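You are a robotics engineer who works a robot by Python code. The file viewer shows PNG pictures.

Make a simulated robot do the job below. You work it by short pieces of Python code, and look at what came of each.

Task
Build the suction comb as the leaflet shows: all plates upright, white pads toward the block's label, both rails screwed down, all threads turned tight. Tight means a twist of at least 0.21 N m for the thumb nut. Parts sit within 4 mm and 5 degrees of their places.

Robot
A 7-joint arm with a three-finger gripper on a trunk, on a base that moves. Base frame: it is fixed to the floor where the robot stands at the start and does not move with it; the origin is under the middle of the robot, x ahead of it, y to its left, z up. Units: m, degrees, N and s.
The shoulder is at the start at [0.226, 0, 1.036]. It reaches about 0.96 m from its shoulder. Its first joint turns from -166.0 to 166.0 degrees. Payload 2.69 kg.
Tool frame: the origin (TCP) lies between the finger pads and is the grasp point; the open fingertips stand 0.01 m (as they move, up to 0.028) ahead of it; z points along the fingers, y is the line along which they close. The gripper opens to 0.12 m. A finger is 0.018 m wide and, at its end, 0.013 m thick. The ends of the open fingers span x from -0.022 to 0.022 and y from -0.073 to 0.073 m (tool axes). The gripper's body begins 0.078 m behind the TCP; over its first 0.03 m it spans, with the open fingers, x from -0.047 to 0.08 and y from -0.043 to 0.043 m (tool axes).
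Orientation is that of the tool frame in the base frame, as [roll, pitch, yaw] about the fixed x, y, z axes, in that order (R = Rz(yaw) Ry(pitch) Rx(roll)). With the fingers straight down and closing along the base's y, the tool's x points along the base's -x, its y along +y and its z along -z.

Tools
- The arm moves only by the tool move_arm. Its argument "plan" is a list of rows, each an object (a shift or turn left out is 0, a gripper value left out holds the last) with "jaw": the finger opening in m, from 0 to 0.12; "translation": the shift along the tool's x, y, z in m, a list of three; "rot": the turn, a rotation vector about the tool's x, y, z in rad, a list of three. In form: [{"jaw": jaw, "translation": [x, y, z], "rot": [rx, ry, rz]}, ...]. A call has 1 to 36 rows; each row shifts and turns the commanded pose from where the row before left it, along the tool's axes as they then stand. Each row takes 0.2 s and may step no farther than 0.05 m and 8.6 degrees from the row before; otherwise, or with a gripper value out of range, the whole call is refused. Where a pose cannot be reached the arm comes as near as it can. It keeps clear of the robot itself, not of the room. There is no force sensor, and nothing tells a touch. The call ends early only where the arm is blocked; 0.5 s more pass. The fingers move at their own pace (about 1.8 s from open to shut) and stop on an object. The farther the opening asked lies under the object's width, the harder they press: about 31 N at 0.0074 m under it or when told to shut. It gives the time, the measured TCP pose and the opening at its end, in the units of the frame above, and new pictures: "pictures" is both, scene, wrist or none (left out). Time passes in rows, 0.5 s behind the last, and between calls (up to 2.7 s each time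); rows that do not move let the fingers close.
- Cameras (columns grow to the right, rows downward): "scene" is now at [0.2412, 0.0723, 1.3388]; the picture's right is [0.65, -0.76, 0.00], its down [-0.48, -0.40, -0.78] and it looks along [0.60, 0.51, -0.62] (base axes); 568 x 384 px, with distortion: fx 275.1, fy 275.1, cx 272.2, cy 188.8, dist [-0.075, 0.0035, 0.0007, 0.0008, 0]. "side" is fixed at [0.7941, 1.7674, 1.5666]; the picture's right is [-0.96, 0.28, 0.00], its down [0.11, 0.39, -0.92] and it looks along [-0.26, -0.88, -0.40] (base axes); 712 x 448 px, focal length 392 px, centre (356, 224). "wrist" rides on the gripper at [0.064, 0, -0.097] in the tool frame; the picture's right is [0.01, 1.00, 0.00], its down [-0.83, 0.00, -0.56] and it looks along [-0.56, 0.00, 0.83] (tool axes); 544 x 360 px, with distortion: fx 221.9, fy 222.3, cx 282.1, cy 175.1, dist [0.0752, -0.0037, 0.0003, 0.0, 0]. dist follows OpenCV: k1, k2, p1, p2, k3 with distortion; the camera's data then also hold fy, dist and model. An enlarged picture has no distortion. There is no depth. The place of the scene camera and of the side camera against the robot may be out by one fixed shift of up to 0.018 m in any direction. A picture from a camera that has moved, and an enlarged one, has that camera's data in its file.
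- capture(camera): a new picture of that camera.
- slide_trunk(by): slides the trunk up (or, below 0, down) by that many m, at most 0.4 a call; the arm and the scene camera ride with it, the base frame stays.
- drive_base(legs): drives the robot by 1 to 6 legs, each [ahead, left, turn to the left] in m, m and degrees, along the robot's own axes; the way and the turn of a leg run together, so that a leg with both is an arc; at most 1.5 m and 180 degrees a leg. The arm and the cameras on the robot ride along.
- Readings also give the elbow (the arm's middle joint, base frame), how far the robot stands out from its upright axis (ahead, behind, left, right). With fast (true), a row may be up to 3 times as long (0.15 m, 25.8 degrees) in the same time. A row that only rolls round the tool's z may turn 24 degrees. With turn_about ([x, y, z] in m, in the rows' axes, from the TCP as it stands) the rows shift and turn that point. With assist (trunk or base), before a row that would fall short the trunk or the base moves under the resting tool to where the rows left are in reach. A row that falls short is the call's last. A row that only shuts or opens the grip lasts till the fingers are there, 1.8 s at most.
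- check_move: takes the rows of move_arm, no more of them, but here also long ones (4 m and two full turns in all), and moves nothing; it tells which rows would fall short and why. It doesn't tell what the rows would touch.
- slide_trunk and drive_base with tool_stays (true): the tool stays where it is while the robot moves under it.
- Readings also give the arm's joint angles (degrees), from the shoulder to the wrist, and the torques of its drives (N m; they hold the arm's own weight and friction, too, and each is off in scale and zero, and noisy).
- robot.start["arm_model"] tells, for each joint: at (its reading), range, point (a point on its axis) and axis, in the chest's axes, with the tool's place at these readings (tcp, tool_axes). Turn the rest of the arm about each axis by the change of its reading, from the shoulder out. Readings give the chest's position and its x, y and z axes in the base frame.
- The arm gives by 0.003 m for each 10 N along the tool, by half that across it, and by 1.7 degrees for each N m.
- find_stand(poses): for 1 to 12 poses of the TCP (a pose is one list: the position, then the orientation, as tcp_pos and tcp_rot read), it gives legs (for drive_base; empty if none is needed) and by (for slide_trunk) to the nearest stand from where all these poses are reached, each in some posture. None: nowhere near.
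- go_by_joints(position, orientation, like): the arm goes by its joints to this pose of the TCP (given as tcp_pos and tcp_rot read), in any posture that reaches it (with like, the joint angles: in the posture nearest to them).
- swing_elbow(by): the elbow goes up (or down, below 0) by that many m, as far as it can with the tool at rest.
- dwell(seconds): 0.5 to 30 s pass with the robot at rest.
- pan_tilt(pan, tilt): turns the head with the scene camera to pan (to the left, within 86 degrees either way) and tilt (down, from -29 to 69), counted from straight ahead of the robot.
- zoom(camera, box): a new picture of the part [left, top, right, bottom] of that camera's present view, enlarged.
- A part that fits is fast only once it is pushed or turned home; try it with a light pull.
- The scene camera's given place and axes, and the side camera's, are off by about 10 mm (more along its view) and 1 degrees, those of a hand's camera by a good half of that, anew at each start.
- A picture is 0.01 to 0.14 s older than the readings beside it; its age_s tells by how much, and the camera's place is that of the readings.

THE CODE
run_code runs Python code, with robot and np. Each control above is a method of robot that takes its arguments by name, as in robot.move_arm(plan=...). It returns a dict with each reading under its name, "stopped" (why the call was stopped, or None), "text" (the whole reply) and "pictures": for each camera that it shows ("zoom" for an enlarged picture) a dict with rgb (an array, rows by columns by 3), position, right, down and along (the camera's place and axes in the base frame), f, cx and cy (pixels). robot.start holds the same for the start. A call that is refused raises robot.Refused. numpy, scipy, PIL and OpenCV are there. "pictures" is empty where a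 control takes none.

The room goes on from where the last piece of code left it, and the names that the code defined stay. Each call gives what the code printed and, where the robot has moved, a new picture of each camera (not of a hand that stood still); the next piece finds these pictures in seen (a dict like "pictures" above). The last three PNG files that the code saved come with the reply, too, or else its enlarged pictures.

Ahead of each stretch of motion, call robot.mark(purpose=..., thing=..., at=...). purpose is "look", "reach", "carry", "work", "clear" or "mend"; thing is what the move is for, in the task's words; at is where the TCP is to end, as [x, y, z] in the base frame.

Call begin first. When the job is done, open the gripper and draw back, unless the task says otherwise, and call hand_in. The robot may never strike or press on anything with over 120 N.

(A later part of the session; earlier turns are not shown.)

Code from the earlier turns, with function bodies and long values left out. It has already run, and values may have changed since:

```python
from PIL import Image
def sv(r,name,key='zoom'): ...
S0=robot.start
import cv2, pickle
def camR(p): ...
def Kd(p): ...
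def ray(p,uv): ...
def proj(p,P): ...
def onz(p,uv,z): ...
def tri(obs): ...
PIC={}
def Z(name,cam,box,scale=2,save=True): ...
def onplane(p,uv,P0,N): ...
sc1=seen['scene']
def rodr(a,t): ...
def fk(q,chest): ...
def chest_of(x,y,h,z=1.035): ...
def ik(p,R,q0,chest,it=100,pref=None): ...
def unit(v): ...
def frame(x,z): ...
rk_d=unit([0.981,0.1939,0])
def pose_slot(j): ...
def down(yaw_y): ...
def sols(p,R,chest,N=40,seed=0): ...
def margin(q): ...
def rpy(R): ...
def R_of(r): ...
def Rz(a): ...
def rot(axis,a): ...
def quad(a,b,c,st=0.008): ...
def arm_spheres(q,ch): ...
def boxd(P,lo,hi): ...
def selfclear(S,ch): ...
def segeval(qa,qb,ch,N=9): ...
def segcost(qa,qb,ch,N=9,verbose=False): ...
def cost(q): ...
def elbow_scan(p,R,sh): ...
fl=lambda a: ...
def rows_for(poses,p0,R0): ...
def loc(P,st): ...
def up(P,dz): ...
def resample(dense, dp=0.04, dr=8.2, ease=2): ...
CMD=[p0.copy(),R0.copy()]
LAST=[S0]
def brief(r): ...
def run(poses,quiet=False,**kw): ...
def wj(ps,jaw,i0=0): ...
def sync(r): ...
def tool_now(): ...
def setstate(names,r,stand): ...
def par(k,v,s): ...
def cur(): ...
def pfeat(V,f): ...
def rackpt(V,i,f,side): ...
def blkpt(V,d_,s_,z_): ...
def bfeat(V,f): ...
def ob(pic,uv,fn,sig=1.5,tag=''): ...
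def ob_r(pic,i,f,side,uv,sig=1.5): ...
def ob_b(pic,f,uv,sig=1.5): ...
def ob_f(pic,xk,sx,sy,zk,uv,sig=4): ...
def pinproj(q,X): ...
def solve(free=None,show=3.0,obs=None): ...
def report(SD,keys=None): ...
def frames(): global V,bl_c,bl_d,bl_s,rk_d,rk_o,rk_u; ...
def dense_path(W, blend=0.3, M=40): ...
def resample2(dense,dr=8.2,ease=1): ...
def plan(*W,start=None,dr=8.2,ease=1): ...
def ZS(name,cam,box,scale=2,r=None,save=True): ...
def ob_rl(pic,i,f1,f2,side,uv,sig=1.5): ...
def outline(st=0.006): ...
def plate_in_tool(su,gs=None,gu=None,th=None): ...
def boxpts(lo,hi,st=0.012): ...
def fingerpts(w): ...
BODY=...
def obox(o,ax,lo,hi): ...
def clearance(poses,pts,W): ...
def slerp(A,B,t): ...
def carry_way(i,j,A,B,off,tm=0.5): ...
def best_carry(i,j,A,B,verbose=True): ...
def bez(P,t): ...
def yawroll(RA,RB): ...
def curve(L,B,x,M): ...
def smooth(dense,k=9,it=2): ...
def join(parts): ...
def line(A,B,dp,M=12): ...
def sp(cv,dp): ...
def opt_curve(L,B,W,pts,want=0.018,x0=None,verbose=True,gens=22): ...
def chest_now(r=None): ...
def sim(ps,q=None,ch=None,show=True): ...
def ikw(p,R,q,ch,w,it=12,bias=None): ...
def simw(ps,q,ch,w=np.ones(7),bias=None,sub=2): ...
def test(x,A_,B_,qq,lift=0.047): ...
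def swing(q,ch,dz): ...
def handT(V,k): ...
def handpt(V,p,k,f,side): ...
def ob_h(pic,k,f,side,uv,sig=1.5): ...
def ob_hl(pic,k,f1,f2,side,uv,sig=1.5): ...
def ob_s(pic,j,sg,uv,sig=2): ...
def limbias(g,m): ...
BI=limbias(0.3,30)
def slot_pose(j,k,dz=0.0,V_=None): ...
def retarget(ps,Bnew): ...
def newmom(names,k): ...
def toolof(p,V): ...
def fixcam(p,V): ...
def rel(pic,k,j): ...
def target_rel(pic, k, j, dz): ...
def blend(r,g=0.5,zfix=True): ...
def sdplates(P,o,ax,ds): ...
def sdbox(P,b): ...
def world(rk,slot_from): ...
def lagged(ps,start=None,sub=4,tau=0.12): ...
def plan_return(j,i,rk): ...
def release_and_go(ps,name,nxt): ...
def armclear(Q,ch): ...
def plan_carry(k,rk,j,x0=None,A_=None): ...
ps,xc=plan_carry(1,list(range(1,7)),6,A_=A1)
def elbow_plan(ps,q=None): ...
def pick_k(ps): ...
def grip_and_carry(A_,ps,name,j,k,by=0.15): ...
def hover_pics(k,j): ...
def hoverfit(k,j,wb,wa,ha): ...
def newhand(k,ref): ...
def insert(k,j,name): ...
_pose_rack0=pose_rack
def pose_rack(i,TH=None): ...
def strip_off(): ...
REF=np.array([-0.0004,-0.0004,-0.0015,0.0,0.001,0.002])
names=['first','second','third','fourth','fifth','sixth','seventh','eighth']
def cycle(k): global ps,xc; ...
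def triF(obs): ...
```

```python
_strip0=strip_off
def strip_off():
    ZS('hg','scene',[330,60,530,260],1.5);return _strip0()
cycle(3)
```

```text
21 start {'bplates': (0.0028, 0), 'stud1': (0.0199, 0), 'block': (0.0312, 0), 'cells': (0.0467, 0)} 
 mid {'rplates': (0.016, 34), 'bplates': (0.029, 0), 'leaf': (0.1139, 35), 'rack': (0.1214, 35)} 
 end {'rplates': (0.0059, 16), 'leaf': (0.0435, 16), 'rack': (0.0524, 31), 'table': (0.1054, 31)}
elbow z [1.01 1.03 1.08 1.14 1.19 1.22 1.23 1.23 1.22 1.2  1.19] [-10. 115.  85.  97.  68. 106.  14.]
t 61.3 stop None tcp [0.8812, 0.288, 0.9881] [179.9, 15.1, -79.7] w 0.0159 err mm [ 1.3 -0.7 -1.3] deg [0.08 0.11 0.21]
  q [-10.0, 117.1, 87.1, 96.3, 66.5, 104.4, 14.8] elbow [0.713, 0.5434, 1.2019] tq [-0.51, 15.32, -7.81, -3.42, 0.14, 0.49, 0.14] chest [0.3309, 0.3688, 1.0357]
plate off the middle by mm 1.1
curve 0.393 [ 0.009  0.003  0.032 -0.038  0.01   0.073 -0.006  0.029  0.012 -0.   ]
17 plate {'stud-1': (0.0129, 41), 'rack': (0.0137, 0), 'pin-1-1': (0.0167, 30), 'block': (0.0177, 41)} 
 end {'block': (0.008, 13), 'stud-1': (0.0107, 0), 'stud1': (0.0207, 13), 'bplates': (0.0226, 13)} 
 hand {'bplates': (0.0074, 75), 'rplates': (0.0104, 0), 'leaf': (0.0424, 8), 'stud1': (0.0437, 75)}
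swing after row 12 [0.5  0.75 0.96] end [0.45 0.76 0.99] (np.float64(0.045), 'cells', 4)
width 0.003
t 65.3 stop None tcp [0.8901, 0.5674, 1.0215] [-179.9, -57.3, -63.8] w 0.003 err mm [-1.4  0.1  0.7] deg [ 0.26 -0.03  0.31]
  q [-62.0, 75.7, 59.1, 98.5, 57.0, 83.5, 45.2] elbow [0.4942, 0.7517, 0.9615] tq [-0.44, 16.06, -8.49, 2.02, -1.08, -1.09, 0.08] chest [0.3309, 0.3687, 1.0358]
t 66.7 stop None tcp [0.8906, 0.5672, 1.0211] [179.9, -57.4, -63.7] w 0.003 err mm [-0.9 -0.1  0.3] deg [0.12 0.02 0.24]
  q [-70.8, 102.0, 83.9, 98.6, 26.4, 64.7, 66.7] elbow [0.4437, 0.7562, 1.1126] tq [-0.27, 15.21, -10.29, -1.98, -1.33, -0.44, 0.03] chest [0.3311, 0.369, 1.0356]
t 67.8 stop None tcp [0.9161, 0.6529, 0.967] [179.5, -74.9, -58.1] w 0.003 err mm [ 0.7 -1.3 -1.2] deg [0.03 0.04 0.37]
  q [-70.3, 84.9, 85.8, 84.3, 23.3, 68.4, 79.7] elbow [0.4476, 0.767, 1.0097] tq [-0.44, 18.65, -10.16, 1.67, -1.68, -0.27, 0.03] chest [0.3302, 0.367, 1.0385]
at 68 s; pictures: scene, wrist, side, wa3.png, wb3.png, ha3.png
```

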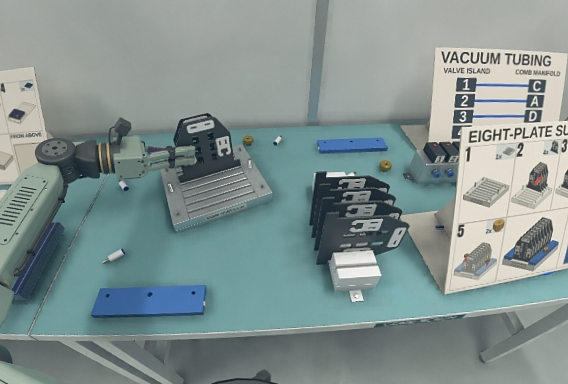

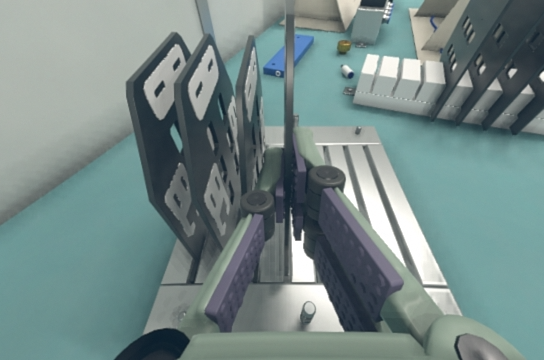

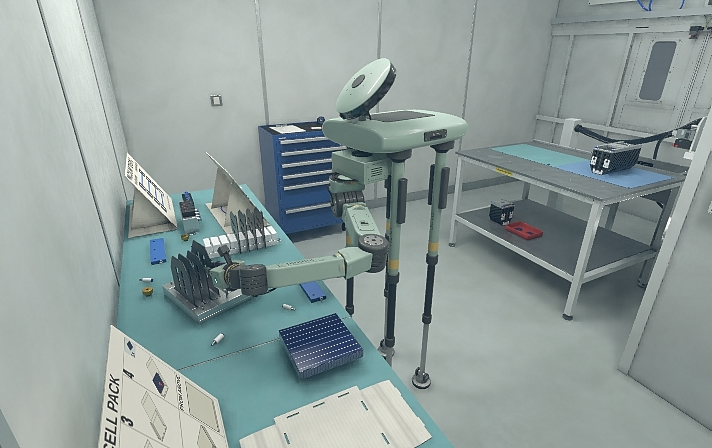

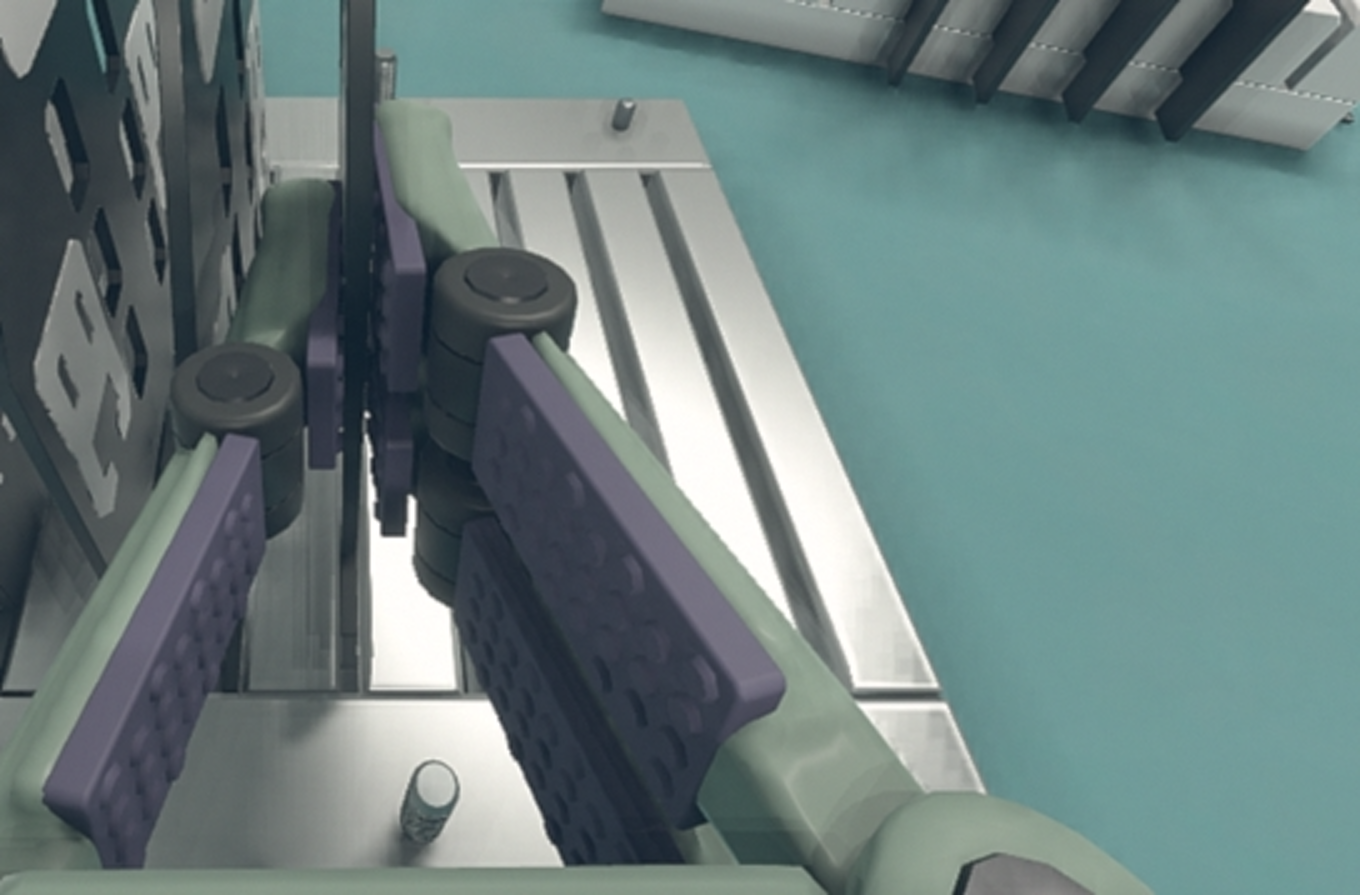

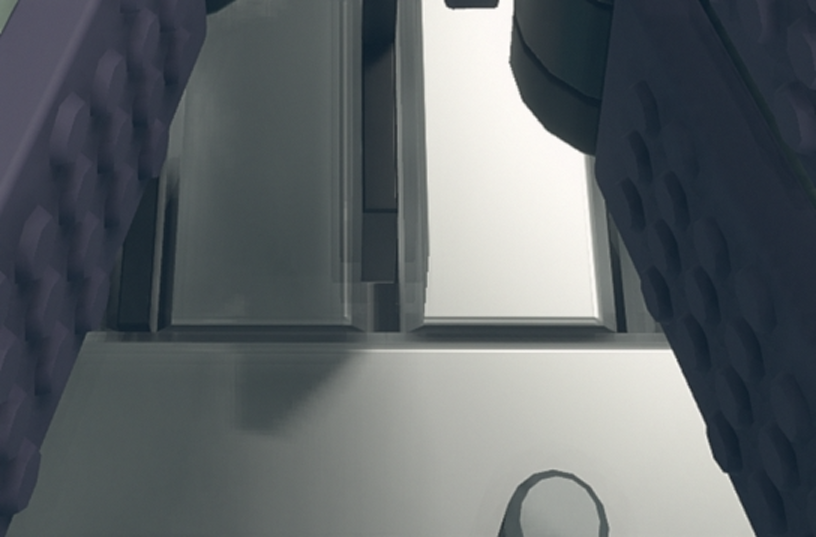

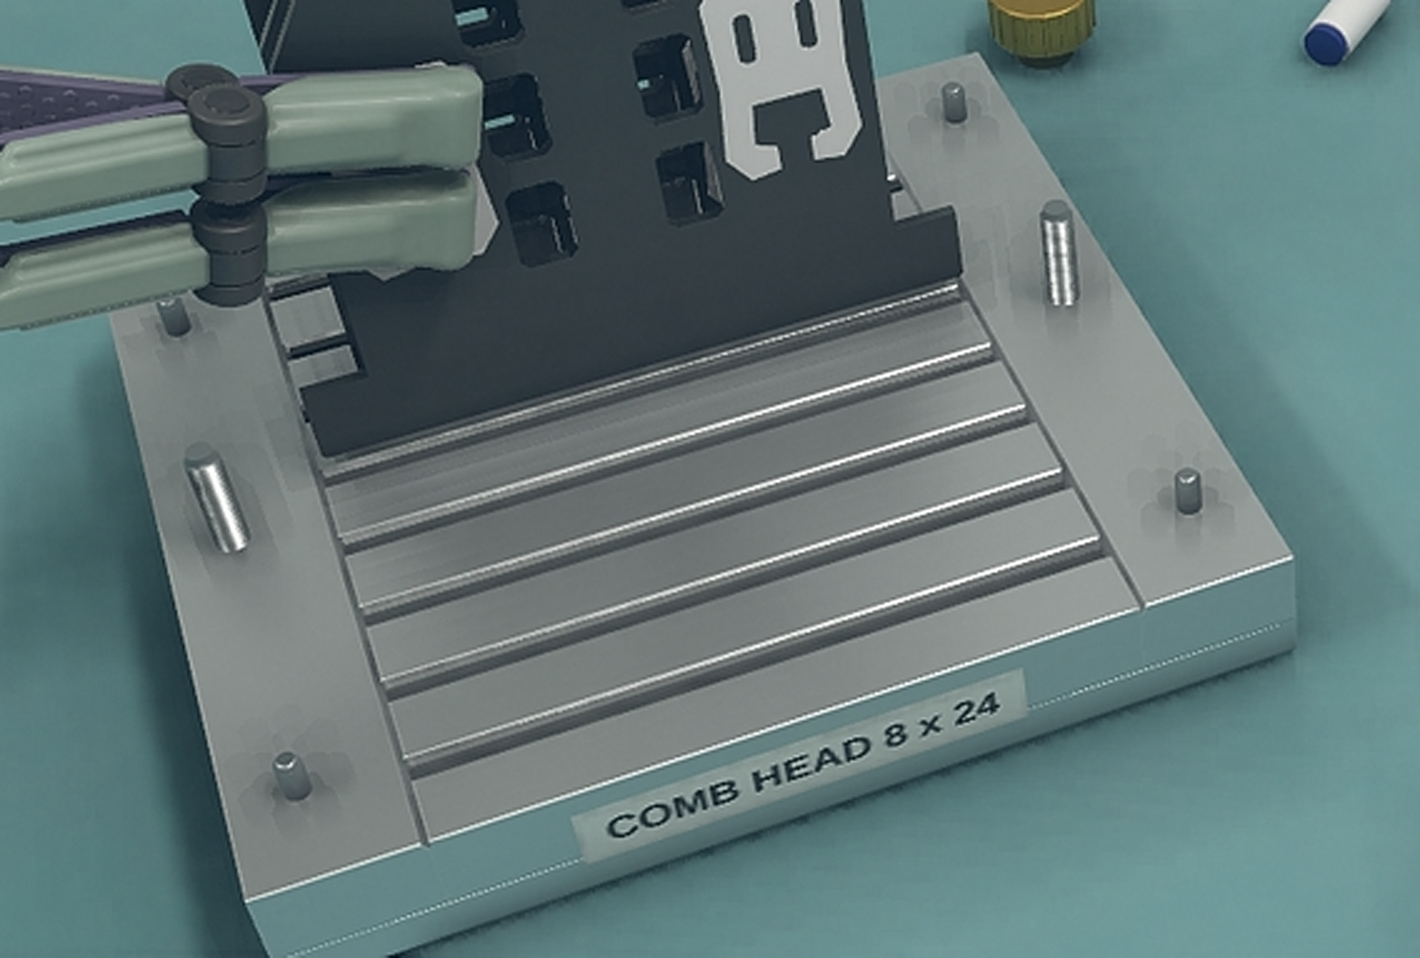

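```python
hoverfit(3,4,{'ti':(363,211,397,211),'to':(361,282,395,282),(4,1):(383,341)},
 {'cFR':(681,100),'pFR':(627,105),'sL':(436,784),(2,-1):(500,169),(1,-1):(575,169),(0,-1):(651,169)},
 {'to':(325,458),'ti':(301,390),'tc':(366,373),'-tc':(895,223),'-ti':(955,208),'-to':(963,274),'cBR':(978,52),'cFL':(246,901),'cFR':(1293,557),'sL':(202,455),'sR':(1056,209),'pFL':(287,759),'pFR':(1188,475)})
r=insert(3,4,'fourth plate')
Image.open('hg.png').save('hg2.png')
```

```text
rms 0.82
hand3 [-1.3 -0.9 -3.1 -3.3 -1.5  4.2] +- [0.5 0.1 0.4 3.2 3.7 1.5]
mth3 [ 1.2 -1.   0.6 -1.7 -0.5  0.3] +- [0.2 0.3 0.4 1.8 2.  1.3]
mhh3 [ 0.4 -0.5  0.4] +- [0.6 0.3 0.6]
to d,s,z [ 0.9 76.2  6.8]
-to d,s,z [  1.3 -78.2   6.6]
tip d,s,z [  0.9  30.3 156.2]
-tip d,s,z [  1.1 -32.7 156.1]
corr d,s,z [-0.0009  0.0011 -0.0263] [-0.09 -0.03 -0.17]
t 69.6 stop None tcp [0.9142, 0.6546, 0.9414] [179.2, -75.3, -58.2] w 0.003 err mm [ 0.1 -0.1  0.5] deg [-0.27 -0.08  0.15]
  q [-70.3, 82.5, 87.0, 83.8, 24.6, 68.9, 81.5] elbow [0.4439, 0.7626, 0.9952] tq [0.27, 17.6, -9.75, 1.58, -1.67, 0.04, 0.07] chest [0.3302, 0.3669, 1.0385]
at 70 s; pictures: scene, wrist, side, wi.png, hi.png, hg2.png
```

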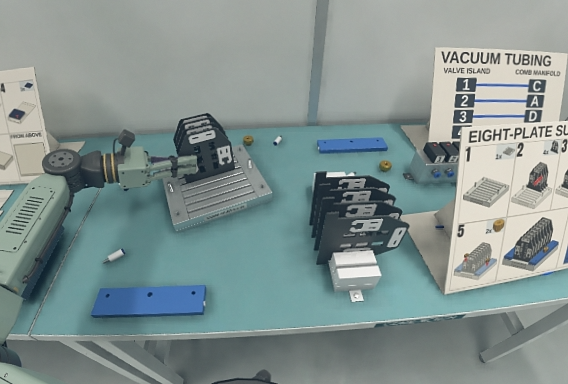

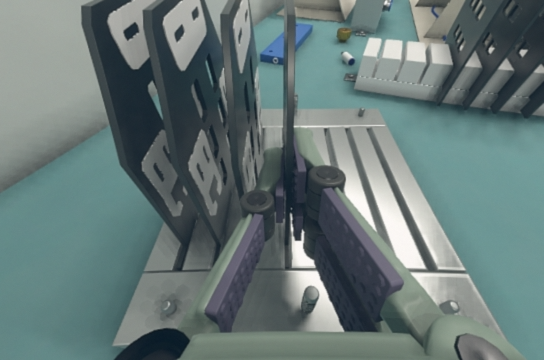

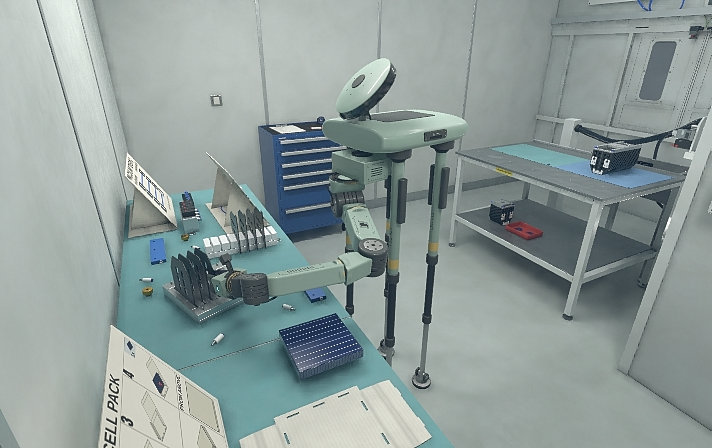

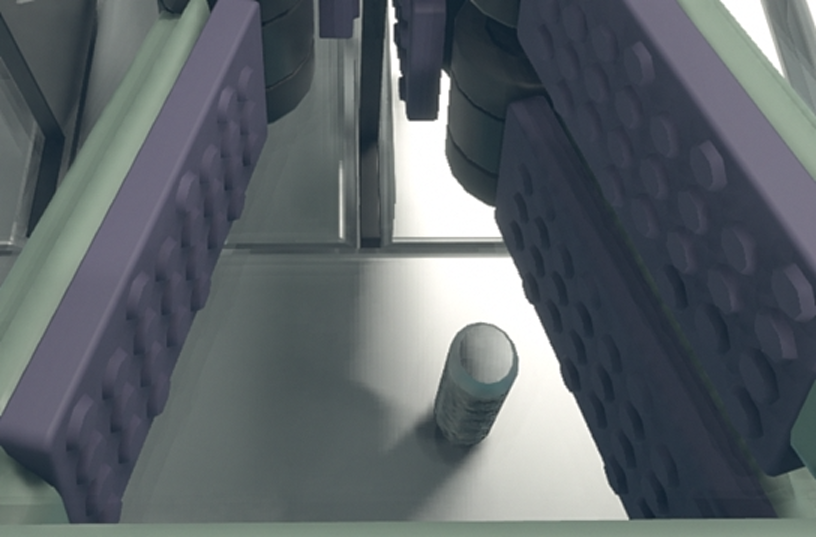

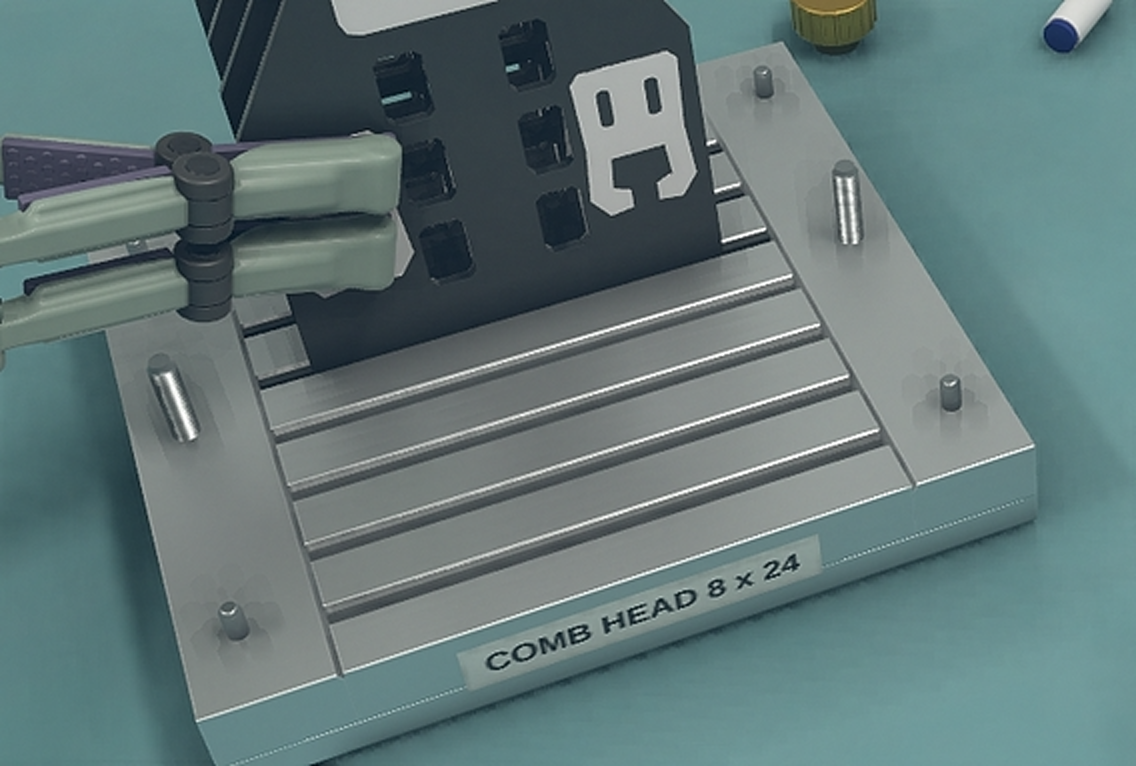

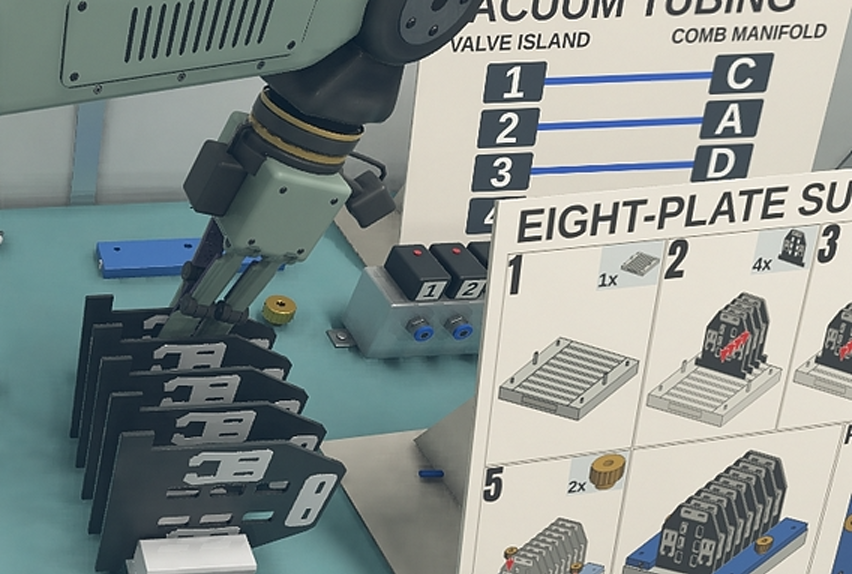

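```python
cycle(4)
```

```text
21 start {'bplates': (0.0016, 15), 'stud1': (0.0175, 0), 'block': (0.0309, 0), 'cells': (0.0452, 0)} 
 mid {'rplates': (0.016, 34), 'bplates': (0.0285, 0), 'leaf': (0.1007, 35), 'rack': (0.1214, 35)} 
 end {'rplates': (0.0059, 16), 'leaf': (0.019, 16), 'rack': (0.0524, 31), 'table': (0.1054, 31)}
elbow z [1.   1.02 1.06 1.13 1.19 1.22 1.23 1.24 1.22 1.2  1.19] [-12. 115.  82. 103.  67. 106.   9.]
t 74.9 stop None tcp [0.8493, 0.2828, 0.9884] [-180.0, 15.3, -79.6] w 0.016 err mm [ 0.9 -0.3 -1. ] deg [0.3  0.05 0.28]
  q [-11.7, 117.1, 84.3, 102.3, 64.9, 104.6, 9.8] elbow [0.7101, 0.5511, 1.2026] tq [-0.75, 14.58, -8.08, -2.99, 0.11, 0.48, 0.09] chest [0.3303, 0.3683, 1.0352]
plate off the middle by mm 0.6
curve 0.379 [ 0.     0.027  0.037 -0.    -0.037  0.034 -0.006  0.063  0.01   0.007]
18 plate {'rack': (0.0137, 0), 'pin-1-1': (0.016, 38), 'block': (0.0164, 45), 'stud-1': (0.0322, 45)} 
 end {'block': (0.008, 13), 'stud-1': (0.0188, 4), 'stud1': (0.0209, 13), 'bplates': (0.0227, 13)} 
 hand {'bplates': (0.0076, 79), 'rplates': (0.0113, 0), 'leaf': (0.0188, 8), 'stud1': (0.0453, 79)}
swing after row 11 [0.52 0.75 0.98] end [0.43 0.76 0.96] (np.float64(0.032), 'cells', 6)
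width 0.0032
t 78.8 stop None tcp [0.8754, 0.4843, 1.0222] [-179.6, -49.4, -67.0] w 0.0032 err mm [-0.4 -2.3  0.5] deg [ 0.21 -0.28  0.17]
  q [-58.3, 79.0, 59.5, 109.1, 61.2, 82.0, 34.1] elbow [0.5181, 0.7525, 0.9821] tq [0.17, 15.7, -8.49, 0.43, -0.77, -1.02, 0.04] chest [0.3303, 0.3682, 1.0353]
t 80.1 stop None tcp [0.8755, 0.484, 1.0221] [-179.8, -49.1, -66.9] w 0.0032 err mm [-0.3 -2.6  0.4] deg [ 0.44 -0.04  0.12]
  q [-67.7, 104.0, 78.9, 109.3, 36.1, 61.7, 52.6] elbow [0.4629, 0.7504, 1.1291] tq [-0.44, 13.31, -9.42, -2.13, -0.96, -0.79, 0.07] chest [0.3314, 0.3673, 1.0371]
t 81.7 stop None tcp [0.8949, 0.6407, 0.9693] [179.8, -74.8, -58.6] w 0.0032 err mm [ 0.2 -1.   1.1] deg [0.15 0.02 0.16]
  q [-73.4, 79.6, 80.2, 90.4, 31.0, 69.1, 73.1] elbow [0.4283, 0.7582, 0.9778] tq [-0.64, 17.68, -9.8, 2.37, -1.62, -0.5, 0.01] chest [0.3302, 0.3673, 1.0349]
at 82 s; pictures: scene, wrist, side, wa4.png, wb4.png, ha4.png
```

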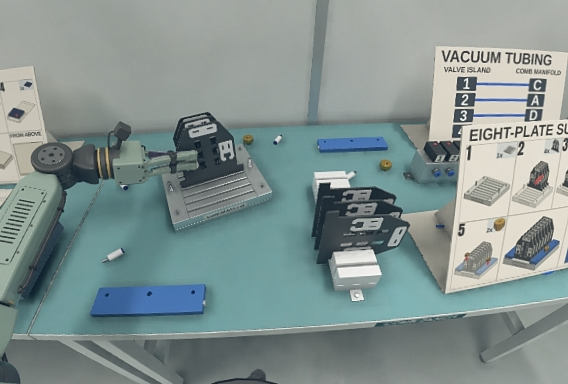

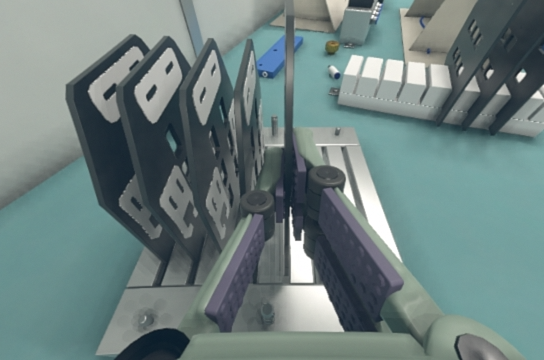

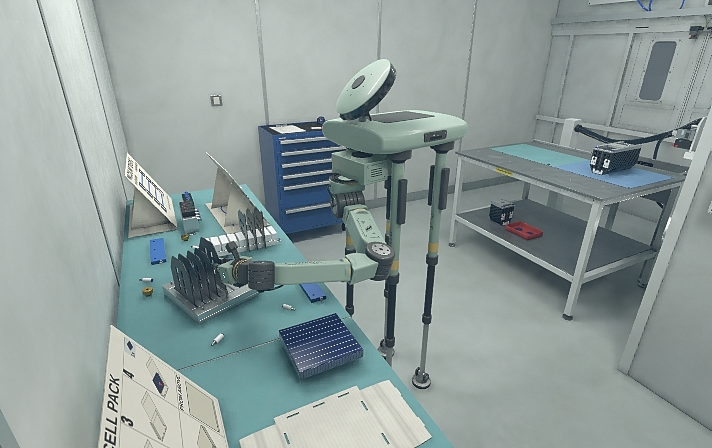

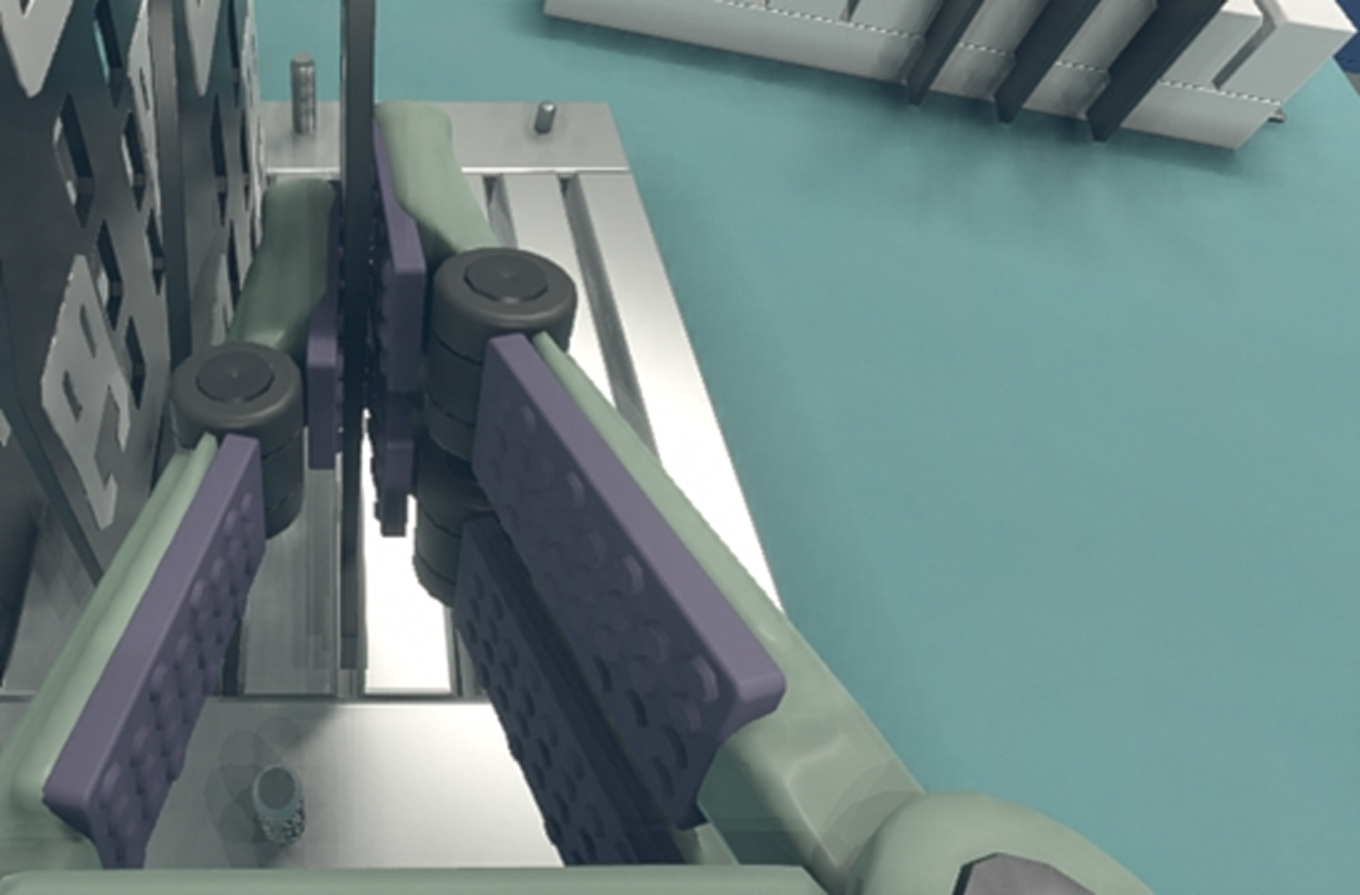

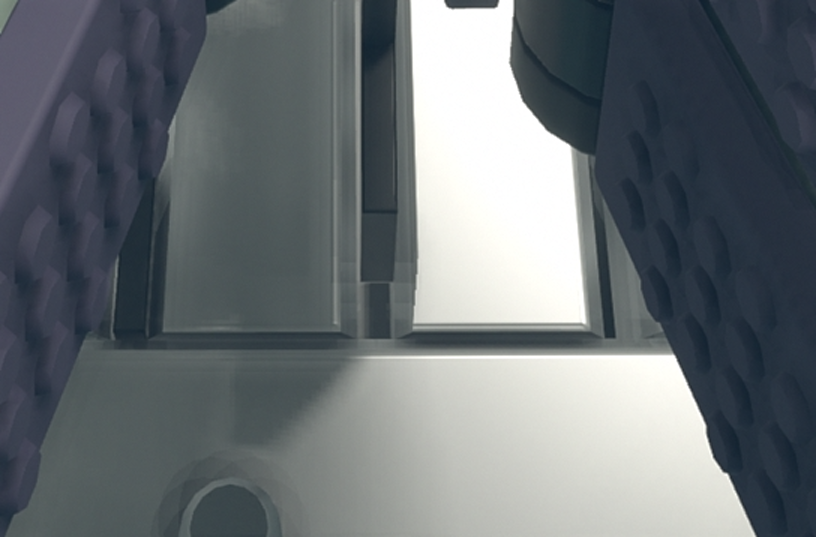

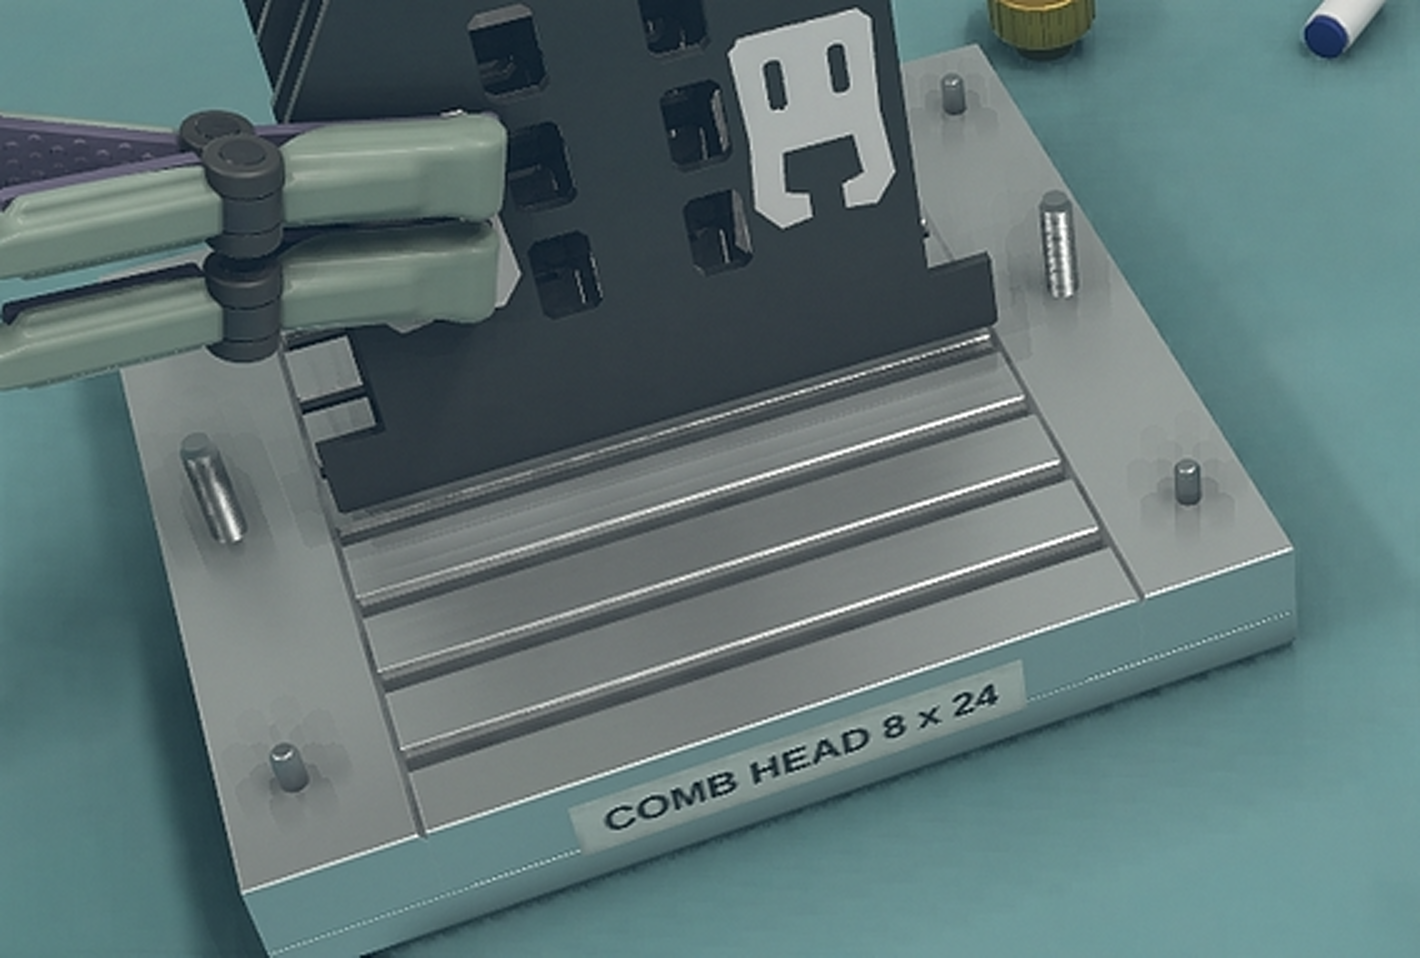

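```python
hoverfit(4,3,{'ti':(362,212,397,212),'to':(360,282,394,282),(3,1):(376,347)},
 {'cFR':(607,103),'pFR':(548,108),'sR':(302,61),'sL':(276,790),(1,-1):(492,172),(0,-1):(567,172)},
 {'to':(340,513),'ti':(316,446),'tc':(384,429),'-tc':(929,269),'-ti':(990,255),'-to':(998,321),'cBR':(977,44),'cFL':(243,892),'cFR':(1293,548),'sL':(198,446),'sR':(1055,201),'pFL':(283,750),'pFR':(1187,466)})
r=insert(4,3,'fifth plate')
```

```text
rms 0.73
hand4 [-1.   0.5 -2.2 -4.1  4.6  3.1] +- [0.4 0.1 0.3 3.4 3.8 1.5]
mth4 [ 1.4 -0.2  0.1  0.2 -0.6 -0. ] +- [0.2 0.2 0.4 1.6 1.9 1.3]
mhh4 [ 0.5 -0.6  0.3] +- [0.6 0.3 0.5]
to d,s,z [-0.1 76.   8.7]
-to d,s,z [ -0.3 -78.3   8.9]
tip d,s,z [ -0.4  30.5 158.2]
-tip d,s,z [ -0.5 -32.5 158.3]
corr d,s,z [ 0.0002  0.0011 -0.0283] [0.02 0.12 0.08]
t 83.6 stop None tcp [0.8944, 0.6434, 0.9417] [-179.7, -74.7, -59.1] w 0.0032 err mm [0.1 0.6 2.8] deg [ 0.29 -0.15  0.06]
  q [-73.7, 77.2, 81.8, 90.1, 32.7, 69.2, 75.1] elbow [0.425, 0.7569, 0.9612] tq [-0.98, 15.5, -7.68, 1.59, -0.73, 0.1, 0.09] chest [0.3299, 0.3671, 1.0351]
at 84 s; pictures: scene, wrist, side, wi.png, hi.png
```

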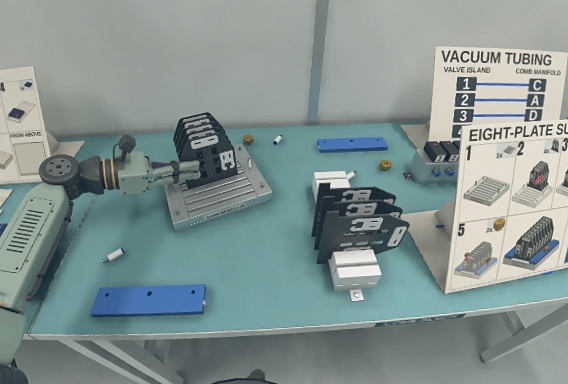

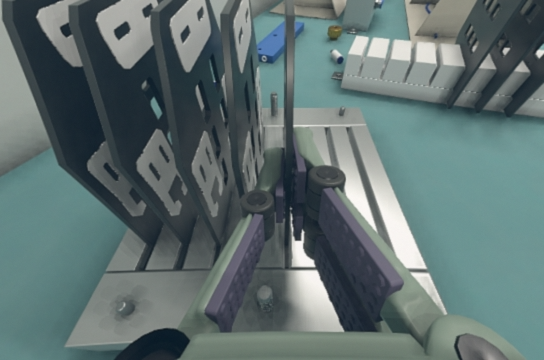

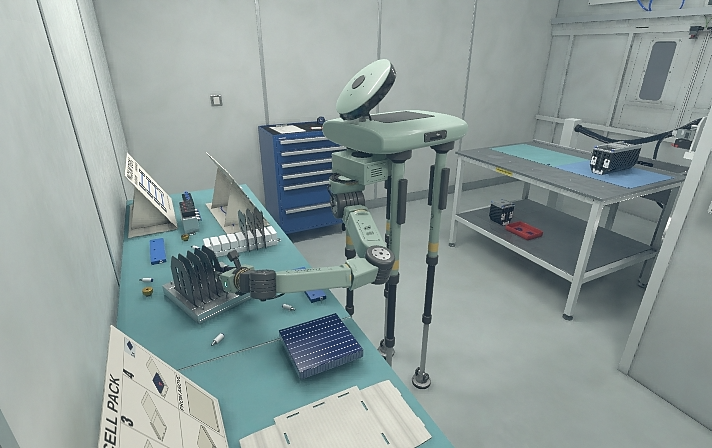

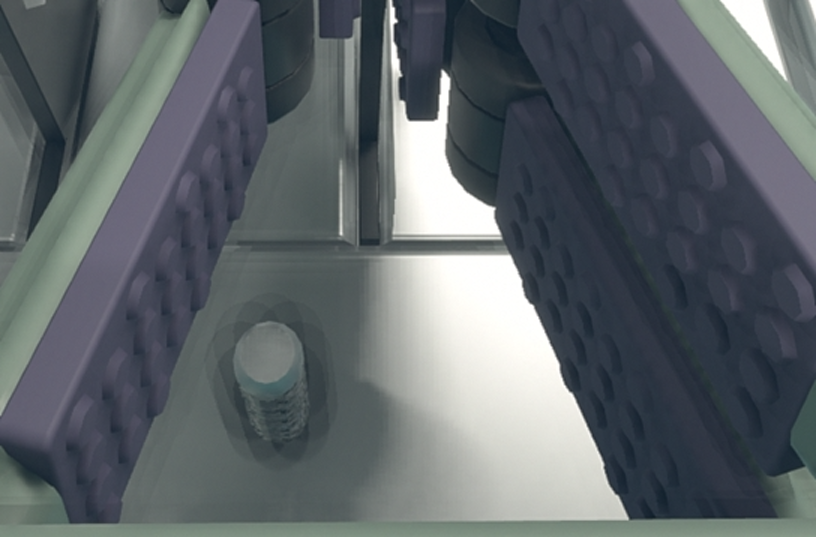

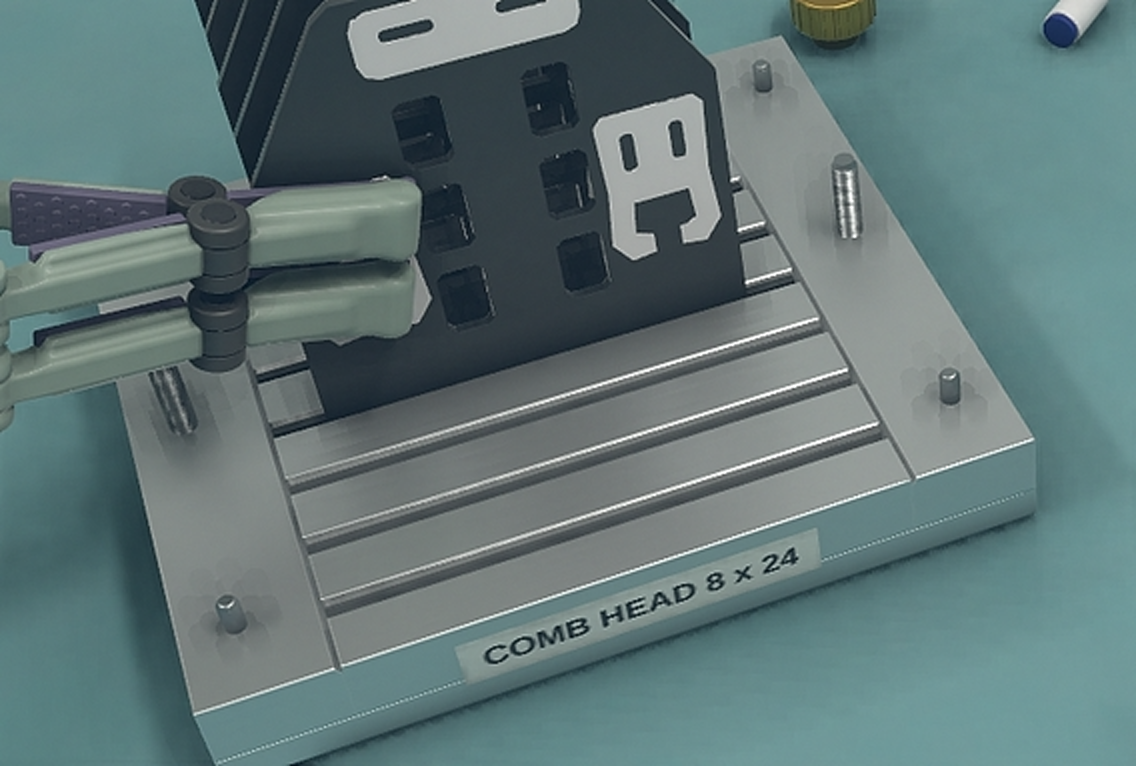

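```python
def pick_k(ps,by=0.2):
    ch=chest_now();q=np.array(LAST[0]['joint angles']);Q=simw(ps,q,ch,bias=BI)
    ks=[k for k in range(len(ps)-2) if armclear(Q[:k+1],ch)[0]>0.05]
    k=max(ks);Q2=simw(ps[k+1:]+[up(ps[-1],-0.028)],swing(Q[k],ch,by),ch,bias=BI)
    print('swing after row',k,fk(Q[k],ch)[2][3].round(2),'end',fk(Q2[-1],ch)[2][3].round(2),armclear(Q2,ch));assert armclear(Q2,ch)[0]>0.025;return k
grip_and_carry.__defaults__=(0.2,)
cycle(5)
```

```text
21 start {'bplates': (0.0023, 16), 'stud1': (0.0215, 0), 'block': (0.0288, 0), 'cells': (0.0464, 0)} 
 mid {'rplates': (0.0157, 35), 'bplates': (0.0265, 0), 'leaf': (0.0954, 35), 'rack': (0.121, 35)} 
 end {'rplates': (0.0059, 16), 'leaf': (0.0173, 16), 'rack': (0.0524, 31), 'table': (0.1054, 31)}
elbow z [0.96 0.99 1.03 1.11 1.16 1.2  1.22 1.24 1.22 1.2  1.19] [-13. 115.  80. 108.  64. 106.   4.]
t 88.8 stop None tcp [0.8179, 0.2784, 0.9877] [-180.0, 15.0, -79.5] w 0.0159 err mm [ 1.   1.  -1.7] deg [ 0.   -0.    0.38]
  q [-13.0, 115.8, 80.7, 107.7, 63.7, 105.3, 4.3] elbow [0.7096, 0.5568, 1.1995] tq [-0.53, 14.21, -8.19, -2.96, -0.12, 0.46, 0.05] chest [0.3302, 0.3673, 1.035]
plate off the middle by mm 1.1
curve 0.376 [-0.002  0.034  0.031  0.007 -0.018  0.048 -0.004  0.062 -0.006  0.014]
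18 plate {'rack': (0.0131, 0), 'pin-1-1': (0.0144, 42), 'block': (0.0192, 45), 'table': (0.0352, 14)} 
 end {'block': (0.008, 13), 'bplates': (0.0229, 13), 'pin-1-1': (0.0231, 0), 'stud-1': (0.0375, 13)} 
 hand {'bplates': (0.0078, 79), 'rplates': (0.0104, 0), 'leaf': (0.0173, 8), 'rack': (0.0527, 0)}
swing after row 12 [0.49 0.75 0.95] end [0.4  0.76 1.  ] (np.float64(0.049), 'cells', 5)
width 0.0031
t 92.8 stop None tcp [0.8571, 0.5068, 1.0204] [179.5, -55.7, -64.9] w 0.0031 err mm [ 0.8 -0.8 -0.1] deg [-0.04  0.2   0.38]
  q [-61.3, 70.4, 55.3, 111.2, 61.8, 84.4, 34.4] elbow [0.4955, 0.7446, 0.9347] tq [0.37, 15.48, -7.6, 1.71, -0.85, -1.11, 0.05] chest [0.3302, 0.3672, 1.035]
t 94.5 stop None tcp [0.8571, 0.5066, 1.0199] [179.3, -55.5, -64.8] w 0.0031 err mm [ 0.8 -1.  -0.6] deg [0.1  0.38 0.32]
  q [-74.5, 105.4, 82.7, 111.3, 25.7, 58.1, 62.6] elbow [0.4236, 0.7498, 1.1358] tq [-0.14, 13.18, -9.81, -2.61, -1.29, -0.51, 0.08] chest [0.3299, 0.3671, 1.037]
t 96.2 stop None tcp [0.8741, 0.6283, 0.9679] [178.4, -74.9, -57.3] w 0.0031 err mm [ 0.2 -1.  -0.3] deg [-0.13  0.28  0.11]
  q [-77.7, 84.6, 86.6, 95.8, 23.7, 64.7, 77.8] elbow [0.4008, 0.7658, 1.0035] tq [0.06, 16.54, -10.5, 1.4, -1.79, -0.29, 0.03] chest [0.3306, 0.3672, 1.0375]
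at 96 s; pictures: scene, wrist, side, wa5.png, wb5.png, ha5.png
```

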